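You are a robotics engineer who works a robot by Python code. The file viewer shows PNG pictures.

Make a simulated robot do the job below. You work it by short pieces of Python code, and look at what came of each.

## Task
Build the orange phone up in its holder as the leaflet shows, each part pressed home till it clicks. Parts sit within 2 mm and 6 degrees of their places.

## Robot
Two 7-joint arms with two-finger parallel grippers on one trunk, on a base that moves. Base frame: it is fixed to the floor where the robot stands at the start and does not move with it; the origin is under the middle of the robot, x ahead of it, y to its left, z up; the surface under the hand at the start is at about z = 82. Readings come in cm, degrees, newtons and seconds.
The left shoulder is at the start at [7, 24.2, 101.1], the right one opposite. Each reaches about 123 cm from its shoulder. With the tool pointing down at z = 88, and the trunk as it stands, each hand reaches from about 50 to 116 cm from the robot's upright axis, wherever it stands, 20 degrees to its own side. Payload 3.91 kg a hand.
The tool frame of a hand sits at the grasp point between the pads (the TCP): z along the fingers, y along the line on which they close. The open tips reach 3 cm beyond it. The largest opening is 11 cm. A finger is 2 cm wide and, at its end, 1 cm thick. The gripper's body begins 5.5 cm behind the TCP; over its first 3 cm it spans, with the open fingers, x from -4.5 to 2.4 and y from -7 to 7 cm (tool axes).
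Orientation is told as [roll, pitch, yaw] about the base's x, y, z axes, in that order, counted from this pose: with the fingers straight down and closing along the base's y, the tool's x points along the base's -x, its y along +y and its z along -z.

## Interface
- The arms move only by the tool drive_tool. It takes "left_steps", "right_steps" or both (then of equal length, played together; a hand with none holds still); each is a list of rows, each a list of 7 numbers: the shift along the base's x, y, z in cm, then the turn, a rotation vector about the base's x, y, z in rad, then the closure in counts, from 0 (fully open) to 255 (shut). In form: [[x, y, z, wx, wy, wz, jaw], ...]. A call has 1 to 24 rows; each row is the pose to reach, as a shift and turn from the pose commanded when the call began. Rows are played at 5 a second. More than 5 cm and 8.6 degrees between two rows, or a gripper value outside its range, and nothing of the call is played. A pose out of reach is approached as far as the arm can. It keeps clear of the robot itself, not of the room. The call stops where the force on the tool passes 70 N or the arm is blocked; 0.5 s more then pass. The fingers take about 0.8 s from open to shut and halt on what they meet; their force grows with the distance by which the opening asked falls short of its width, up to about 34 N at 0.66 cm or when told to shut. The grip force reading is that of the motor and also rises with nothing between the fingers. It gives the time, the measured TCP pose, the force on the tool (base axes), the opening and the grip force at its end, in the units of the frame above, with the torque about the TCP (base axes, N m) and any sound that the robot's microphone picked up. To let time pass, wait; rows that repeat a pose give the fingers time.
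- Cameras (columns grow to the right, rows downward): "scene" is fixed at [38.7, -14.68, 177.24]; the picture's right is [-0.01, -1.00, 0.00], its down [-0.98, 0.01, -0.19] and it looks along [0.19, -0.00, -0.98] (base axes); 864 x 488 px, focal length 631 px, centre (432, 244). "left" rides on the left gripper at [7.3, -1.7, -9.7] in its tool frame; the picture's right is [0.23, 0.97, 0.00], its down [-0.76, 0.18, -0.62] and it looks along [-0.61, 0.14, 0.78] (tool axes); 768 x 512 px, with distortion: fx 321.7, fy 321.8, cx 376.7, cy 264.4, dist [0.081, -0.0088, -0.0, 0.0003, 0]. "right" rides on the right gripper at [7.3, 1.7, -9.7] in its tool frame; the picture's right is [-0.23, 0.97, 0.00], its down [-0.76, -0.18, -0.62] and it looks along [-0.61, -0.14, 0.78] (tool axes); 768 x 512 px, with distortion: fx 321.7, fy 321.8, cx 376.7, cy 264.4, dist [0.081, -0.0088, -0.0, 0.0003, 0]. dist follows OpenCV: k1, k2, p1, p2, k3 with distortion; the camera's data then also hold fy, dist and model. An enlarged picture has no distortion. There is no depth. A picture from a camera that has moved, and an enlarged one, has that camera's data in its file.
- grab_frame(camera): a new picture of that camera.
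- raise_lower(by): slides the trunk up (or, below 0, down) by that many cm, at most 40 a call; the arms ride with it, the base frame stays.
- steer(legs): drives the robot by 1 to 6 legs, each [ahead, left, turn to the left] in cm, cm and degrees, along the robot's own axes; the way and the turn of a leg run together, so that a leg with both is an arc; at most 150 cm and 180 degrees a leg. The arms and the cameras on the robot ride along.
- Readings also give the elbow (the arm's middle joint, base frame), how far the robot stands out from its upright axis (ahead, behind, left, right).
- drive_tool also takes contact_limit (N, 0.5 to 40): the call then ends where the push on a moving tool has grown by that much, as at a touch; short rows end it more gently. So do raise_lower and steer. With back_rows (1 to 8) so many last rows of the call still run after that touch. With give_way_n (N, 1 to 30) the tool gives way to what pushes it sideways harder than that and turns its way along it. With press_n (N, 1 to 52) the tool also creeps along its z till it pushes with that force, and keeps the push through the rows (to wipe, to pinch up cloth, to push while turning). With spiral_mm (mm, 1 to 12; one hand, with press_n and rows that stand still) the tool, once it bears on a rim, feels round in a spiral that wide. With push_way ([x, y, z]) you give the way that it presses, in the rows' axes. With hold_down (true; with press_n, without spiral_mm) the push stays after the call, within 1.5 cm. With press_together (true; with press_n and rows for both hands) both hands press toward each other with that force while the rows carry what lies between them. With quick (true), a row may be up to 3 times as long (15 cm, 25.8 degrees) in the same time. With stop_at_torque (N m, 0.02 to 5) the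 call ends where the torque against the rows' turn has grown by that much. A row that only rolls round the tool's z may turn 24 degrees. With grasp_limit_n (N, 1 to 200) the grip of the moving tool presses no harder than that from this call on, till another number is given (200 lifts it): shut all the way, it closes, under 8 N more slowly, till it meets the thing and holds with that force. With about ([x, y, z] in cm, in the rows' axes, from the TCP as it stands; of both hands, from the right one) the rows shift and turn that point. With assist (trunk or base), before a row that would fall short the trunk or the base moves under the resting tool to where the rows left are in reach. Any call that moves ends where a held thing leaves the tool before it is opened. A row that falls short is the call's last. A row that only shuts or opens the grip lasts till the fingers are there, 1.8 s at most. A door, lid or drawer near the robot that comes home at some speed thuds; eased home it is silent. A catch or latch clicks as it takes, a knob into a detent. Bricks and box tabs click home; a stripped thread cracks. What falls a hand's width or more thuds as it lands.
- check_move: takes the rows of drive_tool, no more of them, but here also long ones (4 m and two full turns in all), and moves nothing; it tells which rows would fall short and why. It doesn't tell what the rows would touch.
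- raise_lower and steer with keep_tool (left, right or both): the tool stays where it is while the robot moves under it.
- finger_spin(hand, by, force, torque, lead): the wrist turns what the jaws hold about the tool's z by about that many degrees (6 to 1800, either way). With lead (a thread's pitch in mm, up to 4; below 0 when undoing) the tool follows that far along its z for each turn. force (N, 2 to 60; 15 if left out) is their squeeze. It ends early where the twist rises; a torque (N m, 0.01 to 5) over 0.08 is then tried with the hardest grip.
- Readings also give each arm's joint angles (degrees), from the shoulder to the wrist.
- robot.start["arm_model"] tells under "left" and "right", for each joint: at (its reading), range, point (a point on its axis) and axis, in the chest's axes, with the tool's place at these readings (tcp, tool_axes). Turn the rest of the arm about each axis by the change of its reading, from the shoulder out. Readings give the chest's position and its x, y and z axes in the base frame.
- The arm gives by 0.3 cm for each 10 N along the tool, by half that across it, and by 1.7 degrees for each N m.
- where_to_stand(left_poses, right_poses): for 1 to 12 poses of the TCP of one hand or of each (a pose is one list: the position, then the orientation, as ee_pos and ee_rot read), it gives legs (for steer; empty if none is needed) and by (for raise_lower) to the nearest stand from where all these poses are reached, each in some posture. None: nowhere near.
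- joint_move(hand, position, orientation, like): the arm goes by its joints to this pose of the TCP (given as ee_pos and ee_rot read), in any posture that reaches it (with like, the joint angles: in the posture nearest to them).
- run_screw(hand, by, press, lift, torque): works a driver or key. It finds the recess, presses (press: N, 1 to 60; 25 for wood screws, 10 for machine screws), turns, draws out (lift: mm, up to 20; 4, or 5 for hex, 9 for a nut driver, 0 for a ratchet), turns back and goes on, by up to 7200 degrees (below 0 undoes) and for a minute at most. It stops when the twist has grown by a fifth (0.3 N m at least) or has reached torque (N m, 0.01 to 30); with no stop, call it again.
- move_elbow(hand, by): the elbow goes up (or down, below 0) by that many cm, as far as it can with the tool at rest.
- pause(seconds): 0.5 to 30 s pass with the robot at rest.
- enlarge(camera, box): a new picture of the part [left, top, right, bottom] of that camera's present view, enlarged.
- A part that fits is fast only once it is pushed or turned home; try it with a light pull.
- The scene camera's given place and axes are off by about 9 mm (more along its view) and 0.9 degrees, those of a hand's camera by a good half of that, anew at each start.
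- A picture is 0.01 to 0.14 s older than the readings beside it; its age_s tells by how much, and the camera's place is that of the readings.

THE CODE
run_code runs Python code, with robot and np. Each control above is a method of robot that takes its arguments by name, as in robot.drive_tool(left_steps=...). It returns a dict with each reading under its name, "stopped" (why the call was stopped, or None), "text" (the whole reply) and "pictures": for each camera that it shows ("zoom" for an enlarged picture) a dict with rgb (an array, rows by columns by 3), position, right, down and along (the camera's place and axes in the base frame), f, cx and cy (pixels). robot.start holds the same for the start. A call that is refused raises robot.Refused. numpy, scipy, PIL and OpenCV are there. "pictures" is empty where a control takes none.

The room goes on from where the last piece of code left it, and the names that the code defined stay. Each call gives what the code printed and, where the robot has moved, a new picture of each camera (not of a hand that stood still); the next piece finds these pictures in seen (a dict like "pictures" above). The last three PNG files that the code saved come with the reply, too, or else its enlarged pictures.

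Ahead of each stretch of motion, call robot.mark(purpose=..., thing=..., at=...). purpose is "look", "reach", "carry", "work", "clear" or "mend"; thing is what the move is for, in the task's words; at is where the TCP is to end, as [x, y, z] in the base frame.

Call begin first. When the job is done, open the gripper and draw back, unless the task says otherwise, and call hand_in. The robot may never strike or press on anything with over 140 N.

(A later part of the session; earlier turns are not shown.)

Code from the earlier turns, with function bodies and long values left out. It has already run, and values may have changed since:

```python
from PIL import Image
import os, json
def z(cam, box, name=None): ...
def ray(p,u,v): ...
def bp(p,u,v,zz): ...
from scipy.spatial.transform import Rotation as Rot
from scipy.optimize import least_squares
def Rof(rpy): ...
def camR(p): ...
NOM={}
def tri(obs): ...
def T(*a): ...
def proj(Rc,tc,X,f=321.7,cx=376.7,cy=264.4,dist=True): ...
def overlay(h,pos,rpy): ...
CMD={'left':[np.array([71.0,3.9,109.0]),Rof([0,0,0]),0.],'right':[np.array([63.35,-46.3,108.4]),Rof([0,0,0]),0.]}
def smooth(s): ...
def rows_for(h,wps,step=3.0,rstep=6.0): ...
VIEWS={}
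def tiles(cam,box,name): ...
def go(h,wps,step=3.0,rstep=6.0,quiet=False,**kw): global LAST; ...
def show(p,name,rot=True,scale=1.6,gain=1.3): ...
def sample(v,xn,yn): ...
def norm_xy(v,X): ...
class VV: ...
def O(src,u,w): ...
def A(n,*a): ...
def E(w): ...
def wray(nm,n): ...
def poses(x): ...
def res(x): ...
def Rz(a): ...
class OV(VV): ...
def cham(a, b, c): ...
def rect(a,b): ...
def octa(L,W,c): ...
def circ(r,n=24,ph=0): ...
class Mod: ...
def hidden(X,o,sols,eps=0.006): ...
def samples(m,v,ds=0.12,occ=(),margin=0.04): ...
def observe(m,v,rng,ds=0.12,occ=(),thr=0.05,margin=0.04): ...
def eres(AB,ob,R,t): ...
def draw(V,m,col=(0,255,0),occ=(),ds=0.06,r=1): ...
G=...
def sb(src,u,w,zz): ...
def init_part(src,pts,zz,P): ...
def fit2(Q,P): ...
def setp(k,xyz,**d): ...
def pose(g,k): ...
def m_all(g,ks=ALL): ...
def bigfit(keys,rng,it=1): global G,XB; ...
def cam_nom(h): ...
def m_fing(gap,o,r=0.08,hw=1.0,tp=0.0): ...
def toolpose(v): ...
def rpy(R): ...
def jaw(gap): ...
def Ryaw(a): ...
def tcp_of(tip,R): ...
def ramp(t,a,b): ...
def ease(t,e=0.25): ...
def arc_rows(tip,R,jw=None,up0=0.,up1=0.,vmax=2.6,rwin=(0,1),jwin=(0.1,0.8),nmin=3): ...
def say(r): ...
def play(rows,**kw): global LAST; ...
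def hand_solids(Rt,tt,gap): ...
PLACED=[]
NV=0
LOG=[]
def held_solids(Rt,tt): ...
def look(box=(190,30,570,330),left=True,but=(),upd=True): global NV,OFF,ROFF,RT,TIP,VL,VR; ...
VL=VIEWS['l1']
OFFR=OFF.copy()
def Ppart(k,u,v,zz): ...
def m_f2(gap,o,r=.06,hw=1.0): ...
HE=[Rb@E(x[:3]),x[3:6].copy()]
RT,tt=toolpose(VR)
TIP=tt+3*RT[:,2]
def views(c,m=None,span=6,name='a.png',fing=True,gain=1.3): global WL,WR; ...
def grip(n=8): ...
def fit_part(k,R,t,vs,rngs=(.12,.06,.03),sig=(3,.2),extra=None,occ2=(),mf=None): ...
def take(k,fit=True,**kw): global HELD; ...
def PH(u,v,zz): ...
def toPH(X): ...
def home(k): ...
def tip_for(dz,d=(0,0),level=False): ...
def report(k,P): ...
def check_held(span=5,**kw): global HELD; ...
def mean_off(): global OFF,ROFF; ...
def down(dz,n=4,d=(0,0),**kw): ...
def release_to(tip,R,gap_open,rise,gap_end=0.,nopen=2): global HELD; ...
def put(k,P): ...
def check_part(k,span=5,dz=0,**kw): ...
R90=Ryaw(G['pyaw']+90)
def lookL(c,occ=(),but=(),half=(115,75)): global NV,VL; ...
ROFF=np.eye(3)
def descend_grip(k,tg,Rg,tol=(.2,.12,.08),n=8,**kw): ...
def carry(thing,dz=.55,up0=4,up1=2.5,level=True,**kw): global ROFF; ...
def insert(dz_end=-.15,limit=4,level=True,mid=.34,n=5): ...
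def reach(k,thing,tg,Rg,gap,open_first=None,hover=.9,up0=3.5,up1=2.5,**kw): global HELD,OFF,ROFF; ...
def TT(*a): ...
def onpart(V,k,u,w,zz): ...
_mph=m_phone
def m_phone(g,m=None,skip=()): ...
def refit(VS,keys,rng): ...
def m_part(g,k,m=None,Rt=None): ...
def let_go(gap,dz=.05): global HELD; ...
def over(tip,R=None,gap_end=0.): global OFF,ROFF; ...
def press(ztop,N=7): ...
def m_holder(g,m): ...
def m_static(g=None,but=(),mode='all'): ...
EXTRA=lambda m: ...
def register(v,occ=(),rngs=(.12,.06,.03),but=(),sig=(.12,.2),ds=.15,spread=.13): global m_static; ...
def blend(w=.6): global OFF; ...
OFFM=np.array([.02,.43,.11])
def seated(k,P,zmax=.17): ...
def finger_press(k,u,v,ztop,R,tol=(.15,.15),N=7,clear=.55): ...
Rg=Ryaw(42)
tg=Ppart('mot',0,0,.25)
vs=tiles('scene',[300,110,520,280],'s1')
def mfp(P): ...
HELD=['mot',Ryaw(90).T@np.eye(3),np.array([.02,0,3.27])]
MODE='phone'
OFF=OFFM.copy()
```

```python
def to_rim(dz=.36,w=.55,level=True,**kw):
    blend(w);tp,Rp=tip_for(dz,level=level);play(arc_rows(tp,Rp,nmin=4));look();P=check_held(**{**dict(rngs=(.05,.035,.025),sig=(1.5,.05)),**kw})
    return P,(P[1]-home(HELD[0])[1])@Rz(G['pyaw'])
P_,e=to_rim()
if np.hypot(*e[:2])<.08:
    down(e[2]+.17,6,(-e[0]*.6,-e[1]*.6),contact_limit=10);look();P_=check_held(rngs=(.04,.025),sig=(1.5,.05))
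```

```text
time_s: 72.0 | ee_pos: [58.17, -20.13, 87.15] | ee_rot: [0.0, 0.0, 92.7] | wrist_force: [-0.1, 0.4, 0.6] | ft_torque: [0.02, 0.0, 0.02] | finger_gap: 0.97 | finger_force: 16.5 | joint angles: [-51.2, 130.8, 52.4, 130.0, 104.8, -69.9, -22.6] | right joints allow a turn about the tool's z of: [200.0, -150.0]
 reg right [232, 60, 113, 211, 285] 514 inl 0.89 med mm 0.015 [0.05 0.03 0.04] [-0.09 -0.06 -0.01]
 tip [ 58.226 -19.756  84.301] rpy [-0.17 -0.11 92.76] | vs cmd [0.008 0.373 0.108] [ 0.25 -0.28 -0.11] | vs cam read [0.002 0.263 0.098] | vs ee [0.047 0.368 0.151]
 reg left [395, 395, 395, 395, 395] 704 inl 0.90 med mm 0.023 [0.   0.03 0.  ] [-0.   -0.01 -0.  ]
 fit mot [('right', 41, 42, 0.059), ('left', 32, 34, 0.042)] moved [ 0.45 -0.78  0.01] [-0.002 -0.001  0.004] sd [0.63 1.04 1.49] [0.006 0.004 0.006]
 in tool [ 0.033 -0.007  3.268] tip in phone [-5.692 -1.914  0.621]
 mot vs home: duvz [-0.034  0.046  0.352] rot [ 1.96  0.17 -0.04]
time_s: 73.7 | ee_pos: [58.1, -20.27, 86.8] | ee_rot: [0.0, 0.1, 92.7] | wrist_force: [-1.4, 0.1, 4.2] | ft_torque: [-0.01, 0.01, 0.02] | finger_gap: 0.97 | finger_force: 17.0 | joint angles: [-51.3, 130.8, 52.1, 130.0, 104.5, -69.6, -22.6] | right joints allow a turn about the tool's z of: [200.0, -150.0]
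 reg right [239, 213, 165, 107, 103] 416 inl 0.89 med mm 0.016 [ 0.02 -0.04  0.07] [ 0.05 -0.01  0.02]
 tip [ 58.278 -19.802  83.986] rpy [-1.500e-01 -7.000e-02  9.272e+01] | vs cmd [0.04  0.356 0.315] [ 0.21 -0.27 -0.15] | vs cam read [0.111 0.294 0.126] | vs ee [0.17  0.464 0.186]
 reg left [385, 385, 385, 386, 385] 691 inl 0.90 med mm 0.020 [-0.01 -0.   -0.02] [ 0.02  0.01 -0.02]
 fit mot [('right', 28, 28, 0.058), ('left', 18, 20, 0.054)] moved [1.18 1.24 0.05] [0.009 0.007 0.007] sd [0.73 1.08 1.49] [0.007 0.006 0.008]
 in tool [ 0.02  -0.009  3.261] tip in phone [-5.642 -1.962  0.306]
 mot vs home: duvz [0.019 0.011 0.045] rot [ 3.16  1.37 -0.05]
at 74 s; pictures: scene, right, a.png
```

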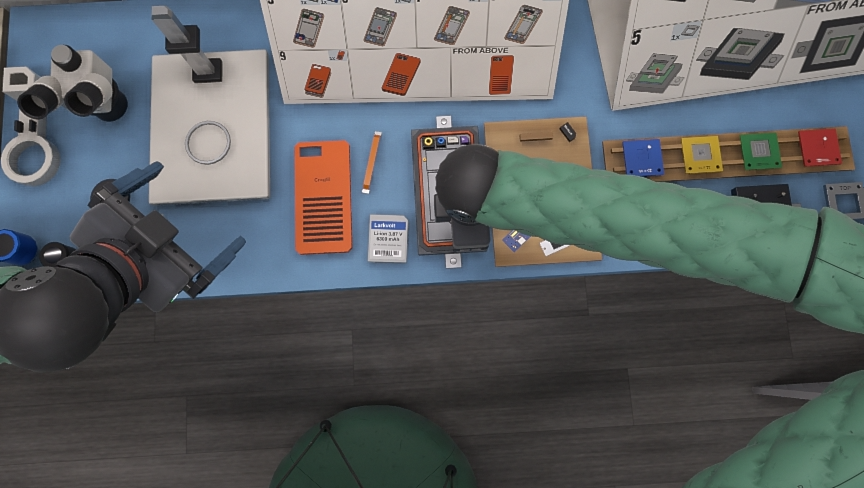

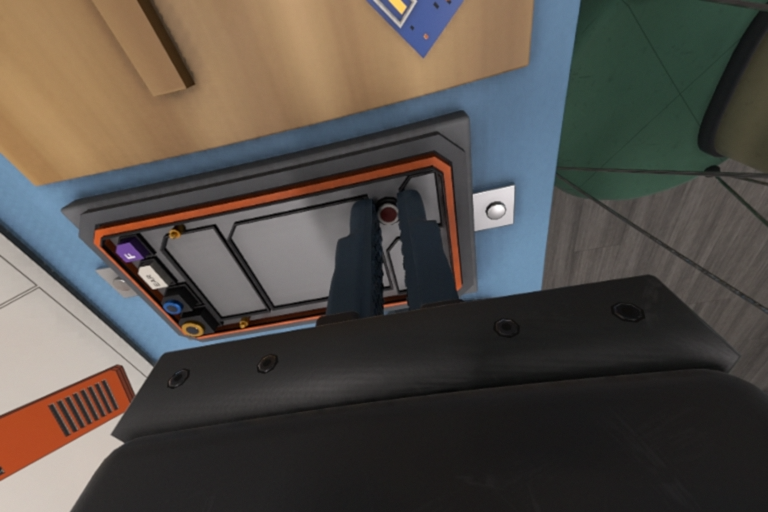

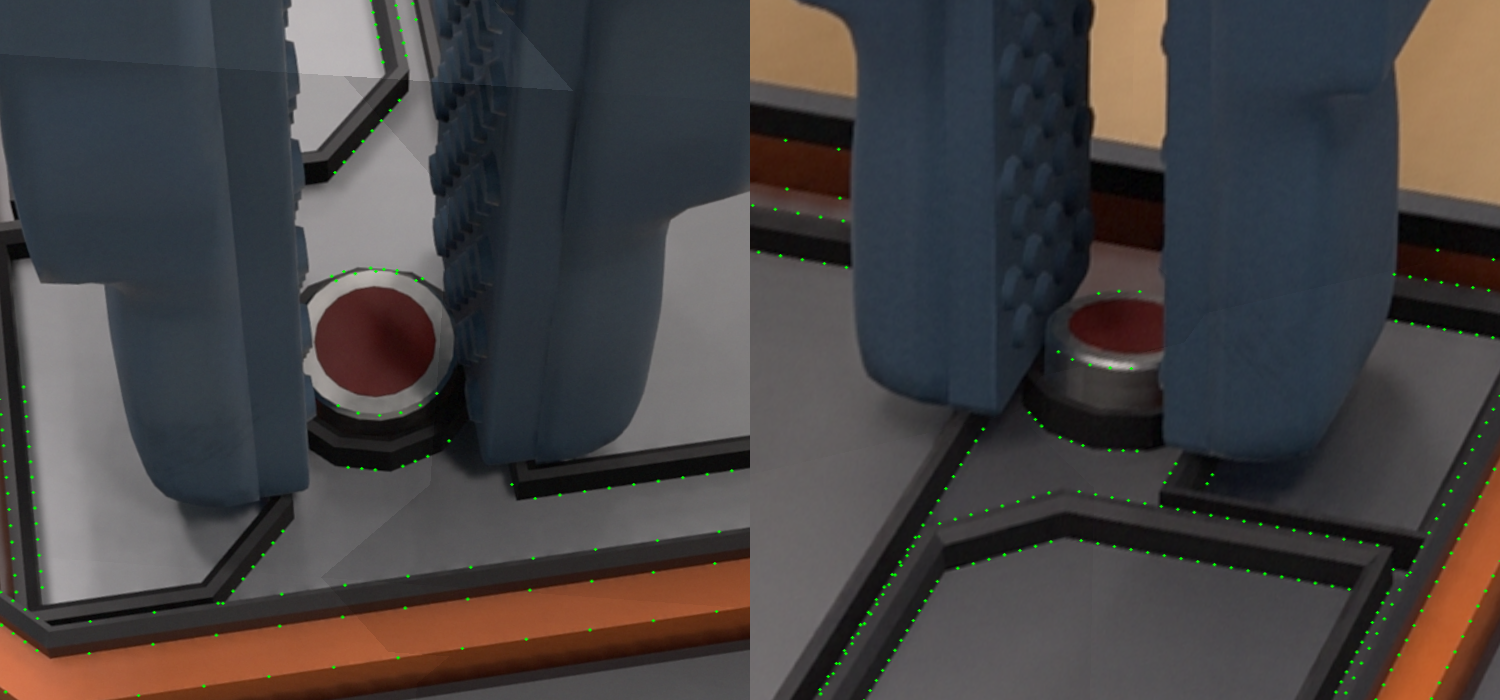

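```python
let_go(1.55,.15);look(but=('mot',));P_=check_part('mot',dz=.1,rngs=(.1,.05,.025),sig=(2,.1));os.replace('a.png','b.png')
d=P_[1]-home('mot')[1]
if np.hypot(*d[:2])<.07 and d[2]<.18: finger_press('mot',-5.65,-2.0,.46,R90,tol=(.2,.2))
```

```text
time_s: 74.5 | ee_pos: [58.12, -20.27, 86.8] | ee_rot: [0.0, 0.1, 92.6] | wrist_force: [-0.8, 0.6, 0.9] | ft_torque: [0.01, -0.03, 0.02] | finger_gap: 1.59 | finger_force: 0.1 | joint angles: [-51.3, 130.8, 52.1, 130.0, 104.6, -69.7, -22.6] | right joints allow a turn about the tool's z of: [200.0, -150.0]
 reg right [247, 213, 175, 106, 95] 425 inl 0.91 med mm 0.017 [ 0.01 -0.06  0.12] [ 0.05 -0.    0.  ]
 tip [ 58.312 -19.81   83.981] rpy [-1.400e-01 -3.000e-02  9.276e+01] | vs cmd [0.075 0.35  0.16 ] [ 0.17 -0.25 -0.11] | vs cam read [0.132 0.294 0.117] | vs ee [0.185 0.459 0.181]
 reg left [387, 387, 387, 387, 387] 696 inl 0.89 med mm 0.025 [0.   0.01 0.03] [ 0.02  0.01 -0.01]
 fit mot [('right', 48, 48, 0.021), ('left', 28, 36, 0.054)] moved [ 1.97  0.55 -0.03] [ 0.004  0.004 -0.033] sd [0.57 1.   1.97] [0.004 0.004 0.005]
 mot vs home: duvz [0.002 0.015 0.068] rot [ 2.    0.45 -0.03]
 tip in phone [-5.608 -1.972  0.301]
time_s: 76.2 | ee_pos: [58.42, -20.31, 87.48] | ee_rot: [0.2, 0.0, 92.6] | wrist_force: [0.2, -1.2, 0.2] | ft_torque: [-0.01, -0.01, 0.01] | finger_gap: 0.0 | finger_force: 19.9 | joint angles: [-51.4, 130.3, 53.0, 129.7, 105.3, -70.8, -23.1] | right joints allow a turn about the tool's z of: [200.0, -150.0]
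 reg right [337, 143, 76, 208, 192] 601 inl 0.88 med mm 0.022 [-0.03  0.05  0.06] [ 0.11  0.01 -0.15]
 tip [ 58.388 -19.976  84.649] rpy [ 2.000e-01 -7.000e-02  9.271e+01] | vs cmd [0.146 0.291 0.068] [ 0.06  0.2  -0.1 ] | vs cam read [ 0.194  0.295 -0.039] | vs ee [-0.022  0.331  0.169]
[-5.54093137 -2.14154287  0.96825517]
time_s: 77.9 | ee_pos: [58.31, -20.33, 86.97] | ee_rot: [0.1, 0.0, 92.6] | wrist_force: [1.6, 0.0, 3.6] | ft_torque: [-0.02, -0.03, -0.01] | finger_gap: 0.0 | finger_force: 20.0 | joint angles: [-51.7, 130.4, 52.6, 129.9, 104.7, -70.3, -22.9] | right joints allow a turn about the tool's z of: [200.0, -150.0] | heard: snap
 reg right [269, 144, 109, 275, 180] 489 inl 0.96 med mm 0.026 [ 0.24 -0.14 -0.08] [ 0.05 -0.06 -0.1 ]
 tip [ 58.378 -19.922  84.068] rpy [ 1.000e-02 -3.300e-01  9.267e+01] | vs cmd [0.127 0.331 0.226] [ 0.33  0.02 -0.14] | vs cam read [ 0.229  0.283 -0.01 ] | vs ee [0.069 0.391 0.098]
 reg left [405, 405, 405, 405, 405] 730 inl 0.89 med mm 0.025 [-0.01  0.    0.01] [ 0.02  0.03 -0.01]
[-5.54826469 -2.08711794  0.38710696]
at 78 s; pictures: scene, right, b.png, a.png
```

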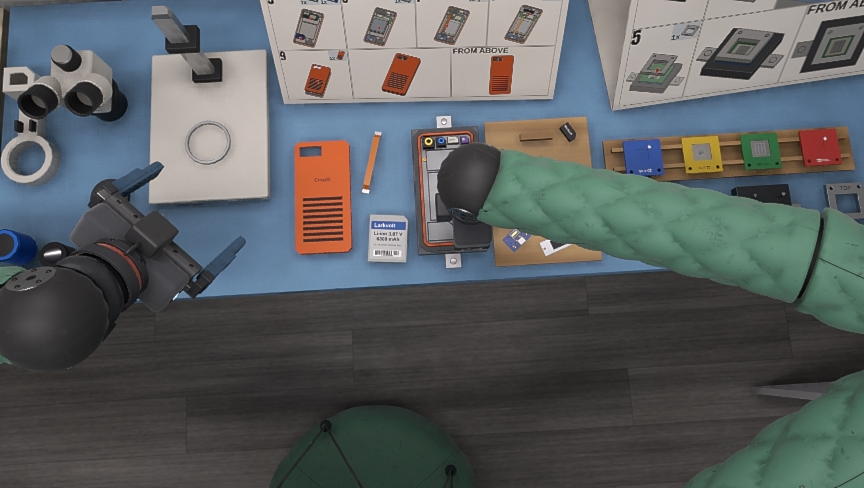

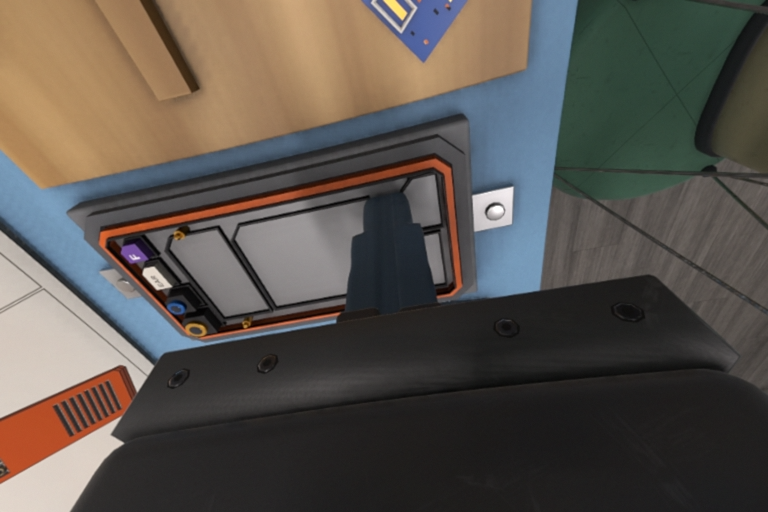

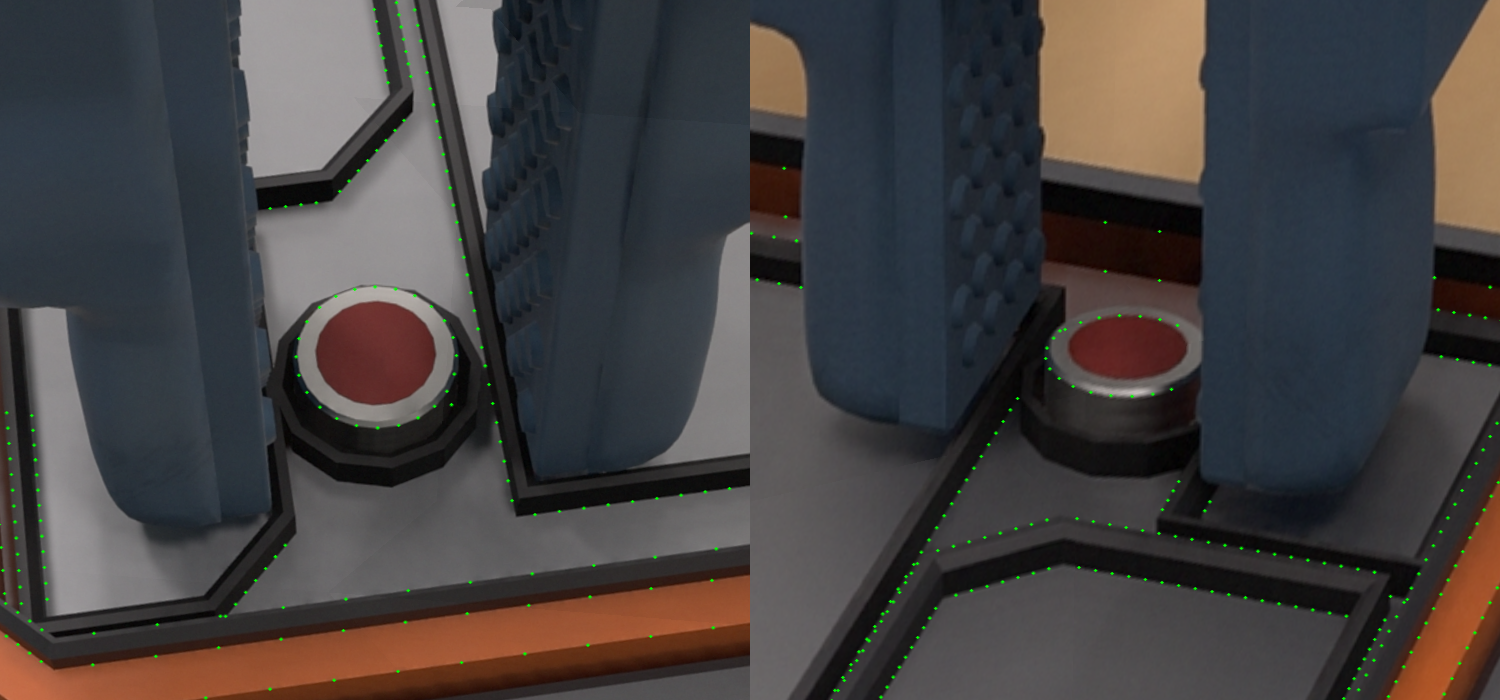

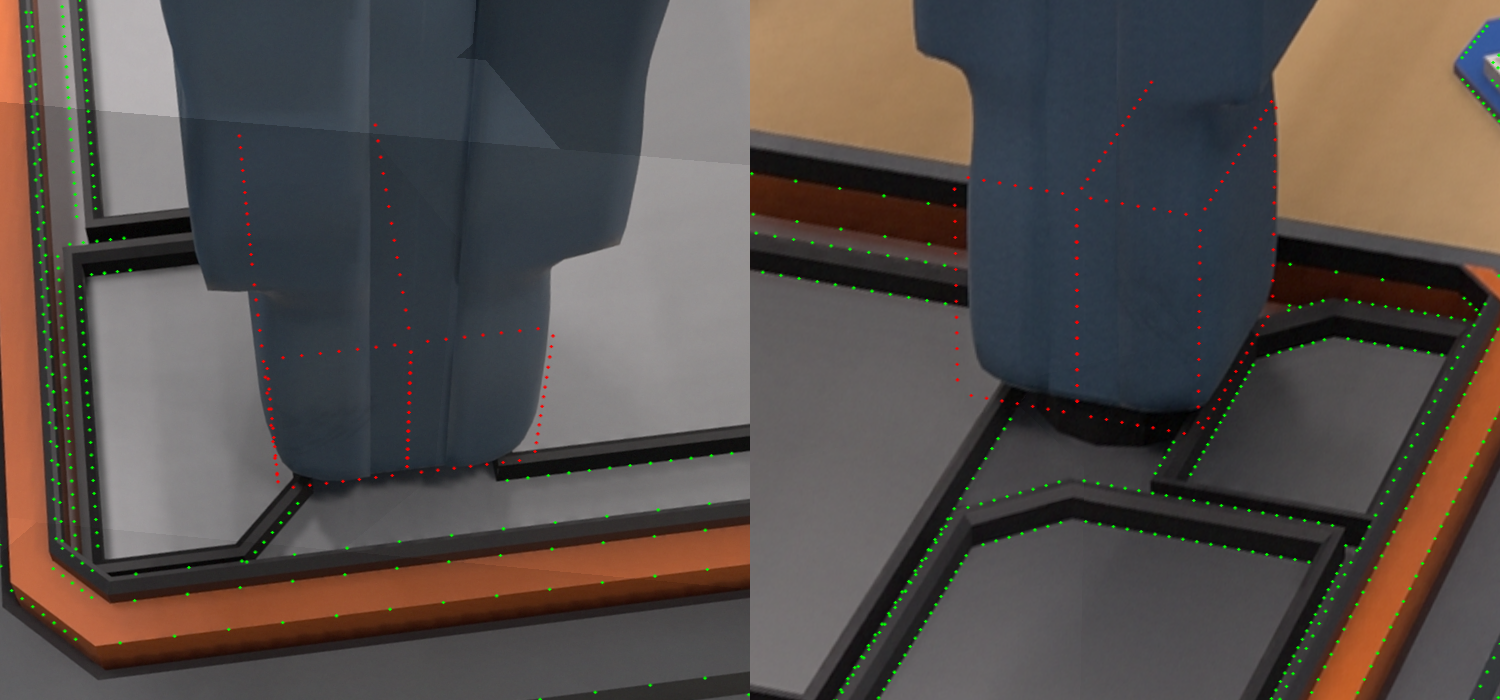

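```python
print([k for k in VIEWS if k[0]=='r'][-8:])
def auto_tiles(v,pts,occ,maxn=10):
    pts=pts[~hidden(pts,v['t'],occ)];pts=pts[((pts-v['t'])@v['R'])[:,2]>3]
    x,y=norm_xy(v,pts);k=x*x+y*y<2;pts=pts[k];uv=proj(v['R'],v['t'],pts);k=(uv[:,0]>3)&(uv[:,0]<765)&(uv[:,1]>3)&(uv[:,1]<345);pts=pts[k];uv=uv[k]
    for i in range(maxn):
        k=~sample(v,*norm_xy(v,pts))[1];pts=pts[k];uv=uv[k]
        if len(uv)<15: break
        best=max(((((uv[:,0]>x+3)&(uv[:,0]<x+126)&(uv[:,1]>y+3)&(uv[:,1]<y+83)).sum(),x,y) for x in list(range(0,640,16))+[639] for y in range(0,270,12)))
        if best[0]<12: break
        v['tiles'].append(z(v['cam'],[best[1],best[2],best[1]+129,best[2]+86]))
auto_tiles(VR,samples(m_static(mode='phone'),VR,.15)[2],hand_solids(*toolpose(VR),0))
def refit_ph(VS,keys,rng):
    skip=lambda n:('gold','blue','ear','F')+(('mot',) if n[0]=='r' and int(n[1:])>40 else ())
    mm=lambda g,sk:_mph(g,skip=sk);obs={}
    for n,gap in VS.items():
        v=VIEWS[n];occ=(hand_solids(*toolpose(v),gap)+hand_solids(*toolpose(v),0)*(gap<1.7) if gap is not None else [])+[s_ for k in PLACED[:4] for s_ in m_part(G,k).sol]
        obs[n]=observe(mm(G,skip(n)),v,rng,.2,occ,margin=.15)
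    B={n:(VIEWS[n]['R'].copy(),VIEWS[n]['t'].copy()) for n in VS};nv=6*len(VS)
    PP=lambda x:{n:(E(x[6*i:6*i+3])@B[n][0],B[n][1]+x[6*i+3:6*i+6]) for i,n in enumerate(VS)};cache={}
    def f(x):
        key=x[nv:].tobytes()
        if key not in cache:
            g=dict(G);g.update(zip(keys,x[nv:]));cache.clear();cache[key]={sk:mm(g,sk).arr() for sk in set(map(skip,VS))}
        P=PP(x);r=np.concatenate([.4*eres(cache[key][skip(n)],obs[n],*P[n]) for n in VS])
        return np.r_[np.sign(r)*np.sqrt(np.log1p(r*r)),x[:nv]/(([.005]*3+[.3]*3)*len(VS)),(x[nv:]-x0[nv:])/.3]
    x0=np.r_[np.zeros(nv),[G[k] for k in keys]];s=least_squares(f,x0,x_scale='jac',max_nfev=12);G.update(zip(keys,s.x[nv:]));P=PP(s.x)
    for n in VS:
        if n[0]=='r' and int(n[1:])>40: VIEWS[n]['R'],VIEWS[n]['t']=P[n]
    print({n:(len(obs[n]['I']),round(float(10*np.median(np.abs(eres(mm(G,skip(n)).arr(),obs[n],*P[n])/obs[n]['w']))),3)) for n in VS})
rs=[k for k in VIEWS if k[0]=='r' and k[1:].isdigit()][-6:]
VS=dict(s0=None,l1=None,r0=11,r8=1.53,r16=.05,r27=1.43,r2=2.12);VS.update(zip(rs,(.97,.97,.97,1.59,0,0)))
for n,gap in zip(rs,(.97,.97,.97,1.59,0,0)):
    v=VIEWS[n];Rr,tr=v['tool_read']
    if gap==0: v['R']=Rr@HE[0];v['t']=tr+np.array([.1,.33,.1])+Rr@HE[1];register(v,hand_solids(*toolpose(v),gap))
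G_old=dict(G);keys=[k for k in G if k.startswith(('p_main','p_bat','p_sub','p_spk','p_mot'))]+['zo','zl','zp','W','c','wl','wi','wp']
for rng in(.05,.03): refit_ph(VS,keys,rng)
print({k:(round(float(G[k]),3),round(float(G[k]-G_old[k]),3)) for k in keys})
for n in rs: Rt,tt=toolpose(VIEWS[n]);Rr,tr=VIEWS[n]['tool_read'];print(n,toPH(tt+3*Rt[:,2]).round(3),(tt-tr).round(3),(Rot.from_matrix(Rt@Rr.T).as_rotvec()*57.3).round(2))
views(PH(-5.65,-2,G['zf']+.46),m_static());draw(VV(VR,PH(-1,0,84),22,1500,800),m_static(mode='phone'),ds=.15).save('b.png')
```

```text
['r63', 'r64', 'r66', 'r68', 'r70', 'r72', 'r74', 'r75']
 reg right [345, 99, 78, 335, 202] 605 inl 0.88 med mm 0.022 [-0.03  0.05  0.05] [ 0.11 -0.03 -0.13]
 reg right [408, 209, 125, 396, 243] 752 inl 0.88 med mm 0.023 [-0.02 -0.04 -0.05] [ 0.08 -0.08 -0.01]
{'s0': (833, 0.035), 'l1': (731, 0.018), 'r0': (430, 0.011), 'r8': (333, 0.01), 'r16': (341, 0.01), 'r27': (302, 0.013), 'r2': (124, 0.004), 'r66': (369, 0.01), 'r68': (338, 0.008), 'r70': (304, 0.008), 'r72': (287, 0.008), 'r74': (451, 0.011), 'r75': (480, 0.01)}
{'s0': (838, 0.036), 'l1': (732, 0.018), 'r0': (431, 0.01), 'r8': (327, 0.009), 'r16': (339, 0.009), 'r27': (292, 0.01), 'r2': (125, 0.005), 'r66': (371, 0.009), 'r68': (341, 0.008), 'r70': (309, 0.007), 'r72': (288, 0.006), 'r74': (452, 0.009), 'r75': (480, 0.008)}
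{'p_main_u': (4.498, -0.001), 'p_main_v': (-0.001, 0.001), 'p_main_a': (3.325, 0.001), 'p_main_b': (6.325, 0.005), 'p_main_c': (0.695, -0.001), 'p_bat_u': (-1.097, 0.004), 'p_bat_v': (-0.0, 0.0), 'p_bat_a': (7.527, -0.006), 'p_bat_b': (6.127, 0.008), 'p_bat_c': (0.797, 0.001), 'p_sub_u': (-6.492, 0.004), 'p_sub_v': (1.597, -0.0), 'p_sub_a': (2.933, -0.0), 'p_sub_b': (3.926, 0.004), 'p_sub_c': (0.702, -0.006), 'p_spk_u': (-7.243, -0.003), 'p_spk_v': (-2.049, -0.004), 'p_spk_a': (1.826, 0.022), 'p_spk_b': (3.031, -0.004), 'p_spk_c': (0.595, -0.001), 'p_mot_u': (-5.643, 0.009), 'p_mot_v': (-2.0, -0.007), 'p_mot_r': (0.721, -0.0), 'zo': (84.08, 0.002), 'zl': (84.328, 0.007), 'zp': (83.962, 0.001), 'W': (4.203, 0.006), 'c': (0.604, 0.004), 'wl': (0.324, 0.002), 'wi': (0.426, -0.0), 'wp': (0.141, 0.001)}
r66 [-5.591 -2.146  0.943] [0.192 0.294 0.097] [ 0.05 -0.05  0.05]
r68 [-5.694 -1.921  0.628] [0.003 0.254 0.105] [0.1  0.07 0.06]
r70 [-5.644 -1.968  0.31 ] [0.11  0.286 0.13 ] [ 0.06 -0.03  0.09]
r72 [-5.609 -1.978  0.307] [0.133 0.286 0.123] [ 0.06 -0.03  0.14]
r74 [-5.544 -2.146  0.971] [ 0.191  0.288 -0.036] [0.01 0.05 0.06]
r75 [-5.6   -2.136  0.483] [0.185 0.243 0.086] [ 0.02 -0.05 -0.05]
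at 78 s; pictures: a.png, b.png
```

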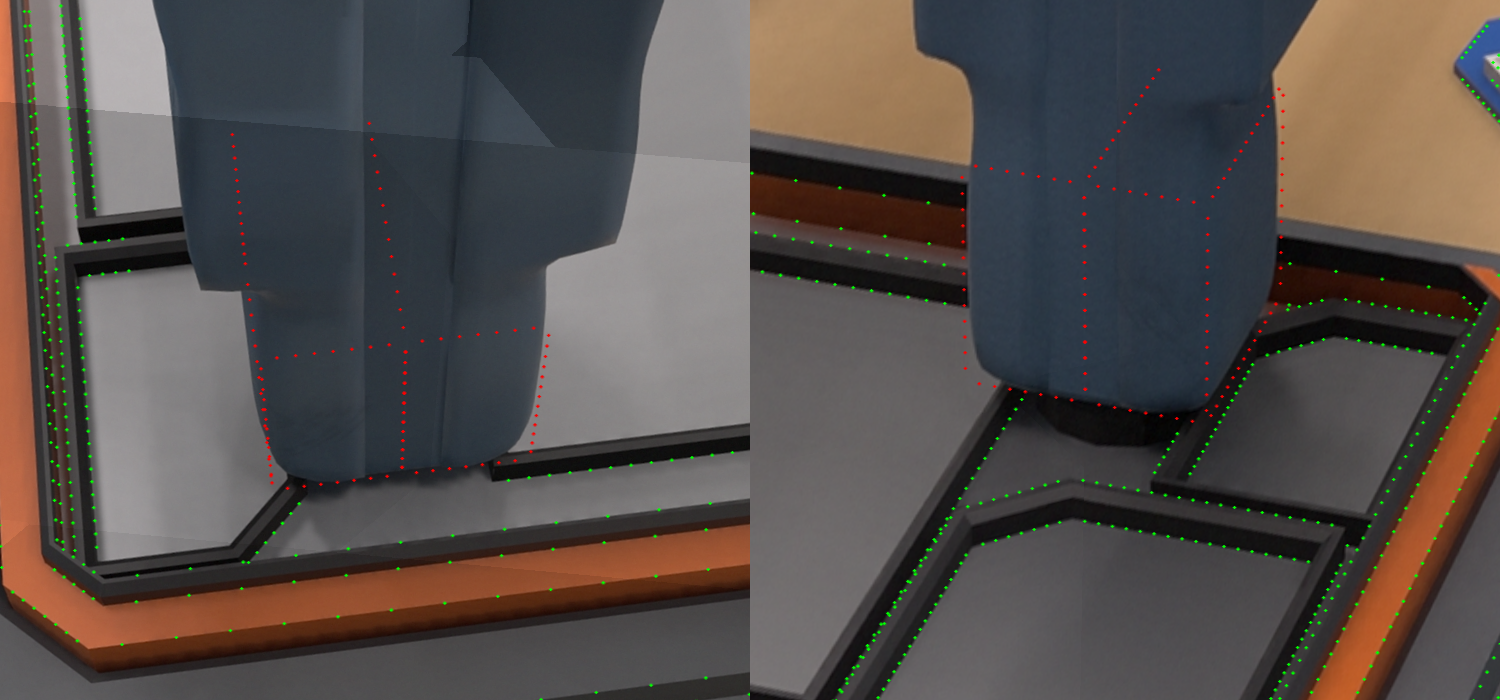

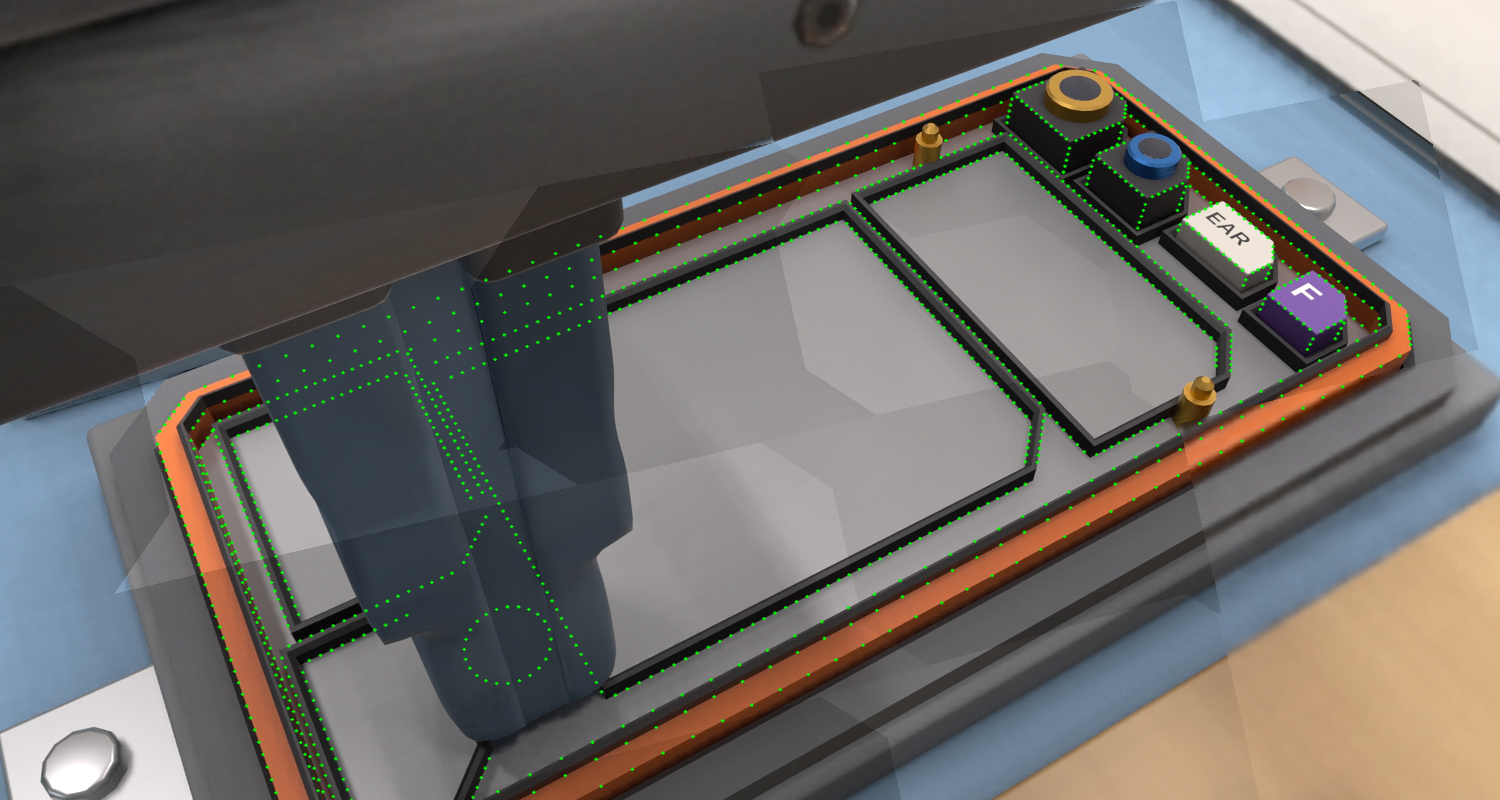

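```python
G['mot_h']=.48
def look(box=(255,110,500,290),left=True,but=(),upd=True,extra=None):
    global NV,VR,VL,OFF,ROFF,TIP,RT
    NV+=1;v=tiles('right',list(box),'r%d'%(NV+1));VR=v;gap=LAST['right_finger_gap'];v['gap']=gap
    Rr=camR(v['full'])@NOM['right'][0].T;tr=v['full']['position']-Rr@np.array([7.3,1.7,-9.7]);v['tool_read']=(Rr,tr)
    v['R']=Rr@HE[0];v['t']=tr+OFFR+Rr@HE[1];Rt,tt=toolpose(v);hs=hand_solids(Rt,tt,gap);occ=hs+held_solids(Rt,tt)
    if HELD is not None: auto_tiles(v,samples(m_part(G,HELD[0],Rt=(Rt@HELD[1],tt+Rt@HELD[2])),v,.06)[2],hs)
    for k in but: auto_tiles(v,samples(m_part(G,k),v,.06)[2],hs)
    auto_tiles(v,samples(m_static(mode=MODE),v,.15)[2],occ)
    register(v,occ,but=but)
    RT,tt=toolpose(v);TIP=tt+3*RT[:,2]
    print(' tip',TIP.round(3),'rpy',rpy(RT).round(2),'| vs cmd',(tt-CMD['right'][0]).round(3),(Rot.from_matrix(RT@CMD['right'][1].T).as_rotvec()*57.3).round(2),'| vs cam read',(tt-tr).round(3))
    LOG.append((tt,RT,CMD['right'][0].copy(),CMD['right'][1].copy(),tr,Rr));OFFR[:]=0.85*OFFR+0.15*(tt-tr)
    if upd: OFF=tt-CMD['right'][0];ROFF=RT@CMD['right'][1].T
    if left: lookL(TIP,hand_solids(RT,tt,gap)+held_solids(RT,tt),but)
np.set_printoptions(suppress=True)
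OFFR[:]=[.07,.33,.1];MODE='table';OFFM=np.array([.05,.39,.12]);OFF=OFFM.copy()
Rg=Ryaw(G['spk_yaw']+90);tg=Ppart('spk',0,-.1,.59)
reach('spk','speaker',tg,Rg,2.05,hover=.8)
```

```text
16 every row is in reach
time_s: 81.6 | ee_pos: [72.49, -36.56, 86.66] | ee_rot: [0.2, -0.2, 33.6] | wrist_force: [0.5, 0.7, -0.5] | ft_torque: [0.02, 0.02, -0.03] | finger_gap: 2.01 | finger_force: 0.1 | joint angles: [-50.0, 125.2, 44.0, 109.8, 107.1, -72.0, 9.9] | right joints allow a turn about the tool's z of: [170.0, -180.0]
 reg right [158, 167, 23, 157, 162] 389 inl 0.75 med mm 0.054 [-0.02 -0.1  -0.03] [ 0.04 -0.06  0.  ]
 tip [ 72.508 -36.22   83.823] rpy [-0.12 -0.27 33.53] | vs cmd [-0.034  0.409 -0.022] [ 0.05 -0.29  0.13] | vs cam read [0.128 0.266 0.116]
 reg left [279, 278, 279, 279, 279] 673 inl 0.76 med mm 0.045 [ 0.01  0.02 -0.01] [ 0.01 -0.04 -0.02]
err [-0.068  0.022  0.658]
at 82 s; pictures: scene, right, b.png
```

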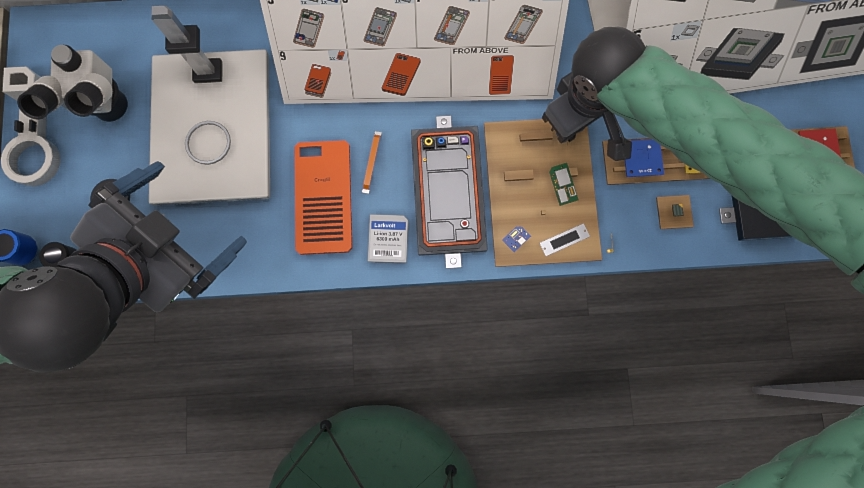

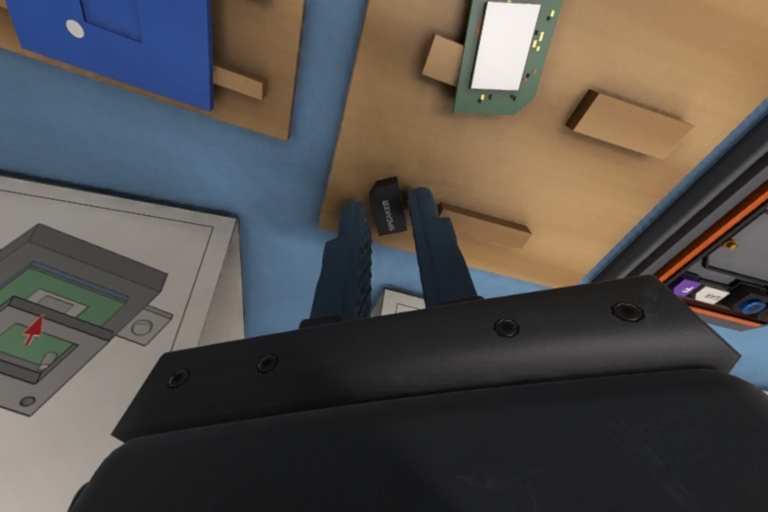

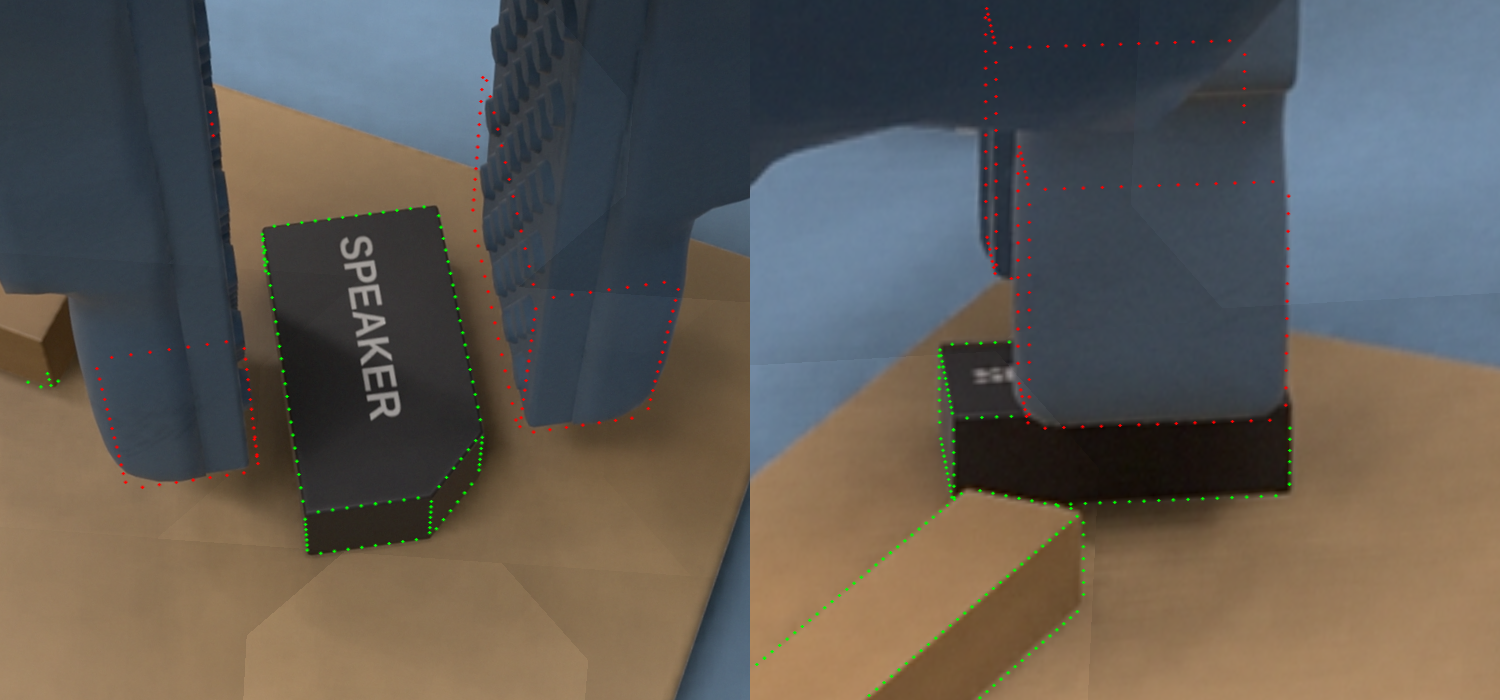

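```python
blend();descend_grip('spk',tg-[0,0,.02],Rg,tol=(.2,.13,.08))
```

```text
time_s: 82.8 | ee_pos: [72.67, -36.59, 86.06] | ee_rot: [0.4, 0.3, 33.0] | wrist_force: [0.0, -0.5, 0.2] | ft_torque: [0.01, -0.02, -0.02] | finger_gap: 2.01 | finger_force: 0.0 | joint angles: [-50.6, 125.6, 43.9, 109.4, 107.4, -71.7, 10.2] | right joints allow a turn about the tool's z of: [170.0, -180.0]
 reg right [148, 148, 148, 38, 86] 359 inl 0.76 med mm 0.059 [-0.05 -0.17  0.07] [-0.02  0.17 -0.08]
 tip [ 72.643 -36.145  83.161] rpy [ 0.29  0.28 33.13] | vs cmd [0.086 0.493 0.031] [ 0.14  0.1  -0.14] | vs cam read [0.082 0.487 0.042]
 err in tool axes [-0.108  0.044 -0.016]
time_s: 83.9 | ee_pos: [72.65, -36.6, 86.11] | ee_rot: [0.2, 0.1, 33.0] | wrist_force: [0.3, 0.0, 0.6] | mean force: [-0.09, -0.23, 0.14] | ft_torque: [0.01, -0.03, 0.02] | finger_gap: 1.43 | finger_force: 8.8 | joint angles: [-50.4, 125.6, 43.8, 109.6, 107.0, -71.6, 10.4] | right joints allow a turn about the tool's z of: [170.0, -180.0]
 reg right [121, 121, 102, 60, 40] 297 inl 0.78 med mm 0.060 [-0.09 -0.15 -0.07] [-0.02  0.13  0.07]
 tip [ 72.644 -36.148  83.205] rpy [-0.03 -0.03 33.16] | vs cmd [0.065 0.495 0.075] [ 0.05 -0.33 -0.11] | vs cam read [0.093 0.45  0.174]
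 reg left [271, 271, 271, 271, 271] 636 inl 0.78 med mm 0.040 [ 0.    0.03 -0.02] [ 0.03 -0.03 -0.03]
 fit spk [('right', 112, 113, 0.026), ('left', 125, 143, 0.05)] moved [-1.   -0.4  -0.04] [-0.008  0.042  0.059] sd [0.42 0.28 0.25] [0.004 0.005 0.006]
 in tool [-0.006 -0.011  3.571]
at 84 s; pictures: scene, right, a.png
```

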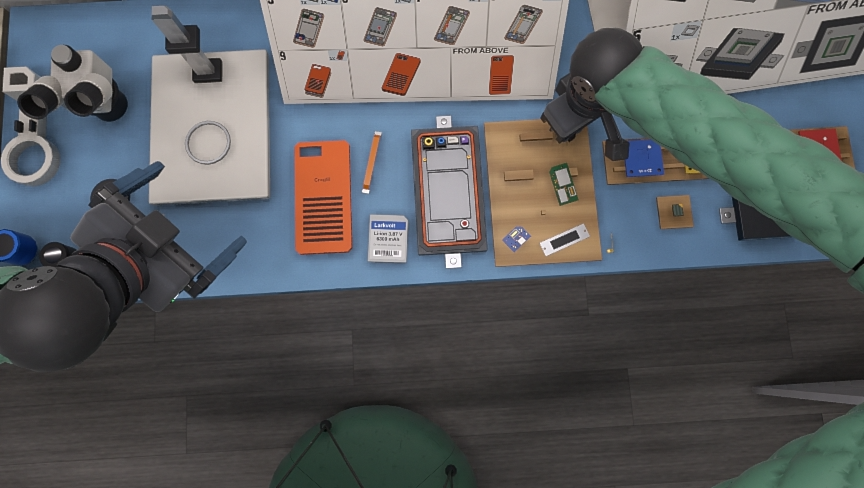

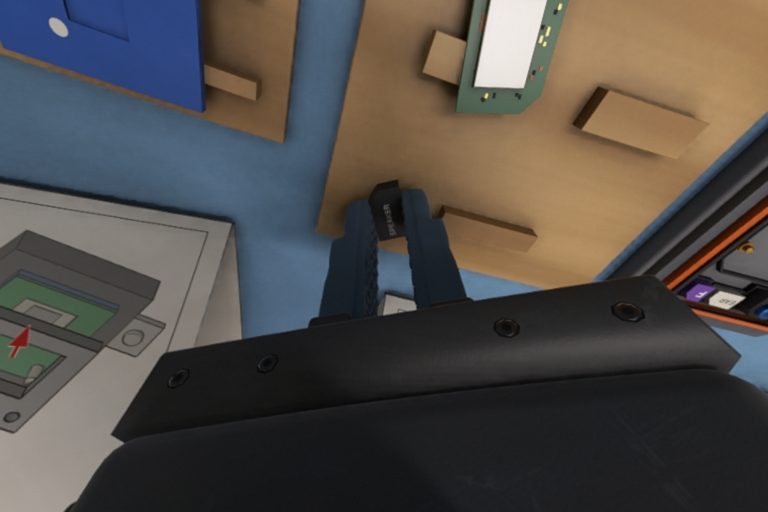

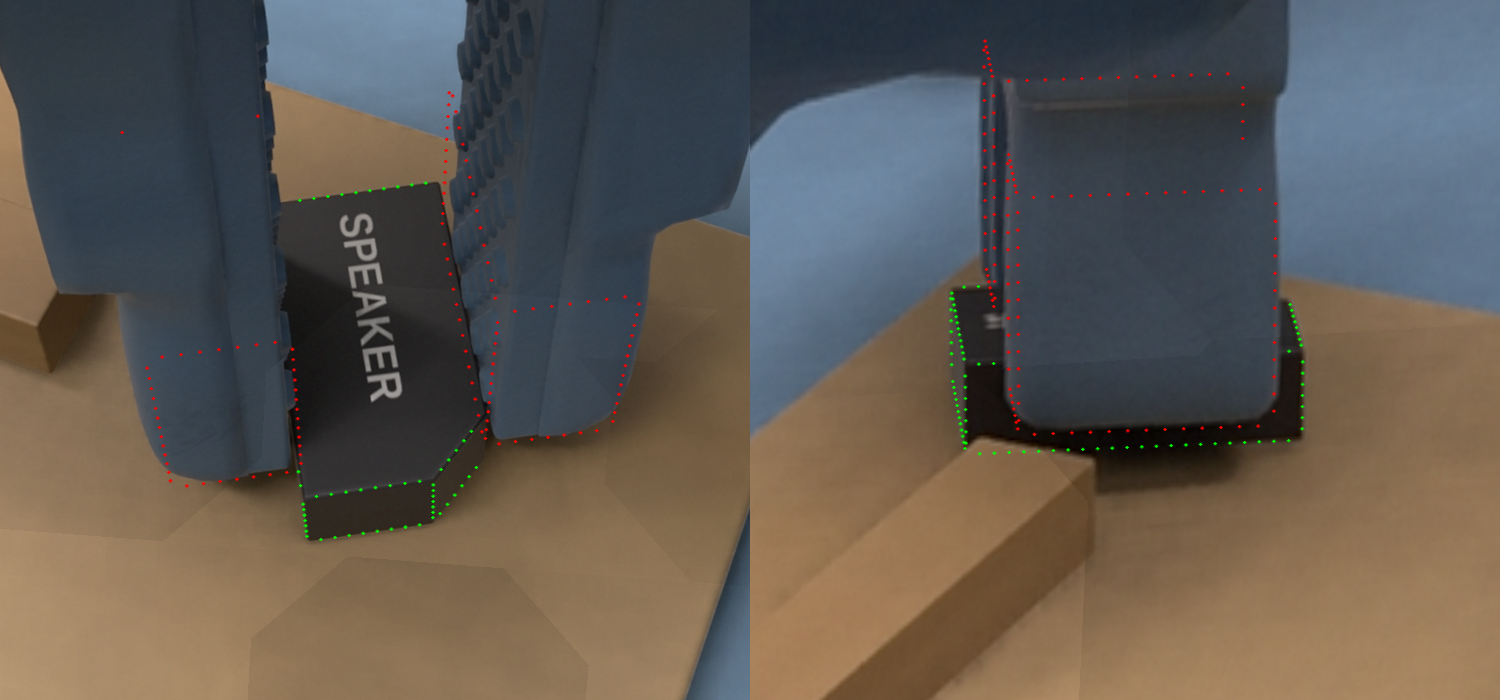

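```python
MODE='phone';OFF=OFFM.copy();P_=carry('speaker',dz=.8)
```

```text
18 [ 0.   0.  92.6] every row is in reach
time_s: 87.9 | ee_pos: [56.66, -20.38, 87.83] | ee_rot: [0.1, 0.0, 92.5] | wrist_force: [0.6, 0.1, 0.5] | ft_torque: [-0.03, -0.01, -0.04] | finger_gap: 1.43 | finger_force: 8.7 | joint angles: [-50.2, 129.6, 52.7, 131.9, 105.4, -70.8, -21.6] | right joints allow a turn about the tool's z of: [200.0, -150.0]
 reg right [429, 208, 123, 429, 247] 732 inl 0.95 med mm 0.012 [ 0.03 -0.04 -0.04] [ 0.07 -0.11 -0.  ]
 tip [ 56.621 -19.977  84.976] rpy [ 0.1  -0.11 92.55] | vs cmd [0.005 0.382 0.045] [ 0.11  0.11 -0.05] | vs cam read [0.164 0.256 0.11 ]
 reg left [385, 385, 384, 386, 383] 667 inl 0.91 med mm 0.020 [-0.02  0.02  0.01] [ 0.03  0.02 -0.03]
 fit spk [('right', 112, 112, 0.031), ('left', 113, 121, 0.052)] moved [ 0.23 -0.13 -0.5 ] [ 0.004  0.008 -0.017] sd [0.16 0.37 0.17] [0.003 0.003 0.004]
 in tool [-0.015 -0.017  3.588] tip in phone [-7.305 -2.056  1.296]
 spk vs home: duvz [-0.046  0.01   0.707] rot [ 0.08 -1.06 -0.56]
at 88 s; pictures: scene, right, a.png
```

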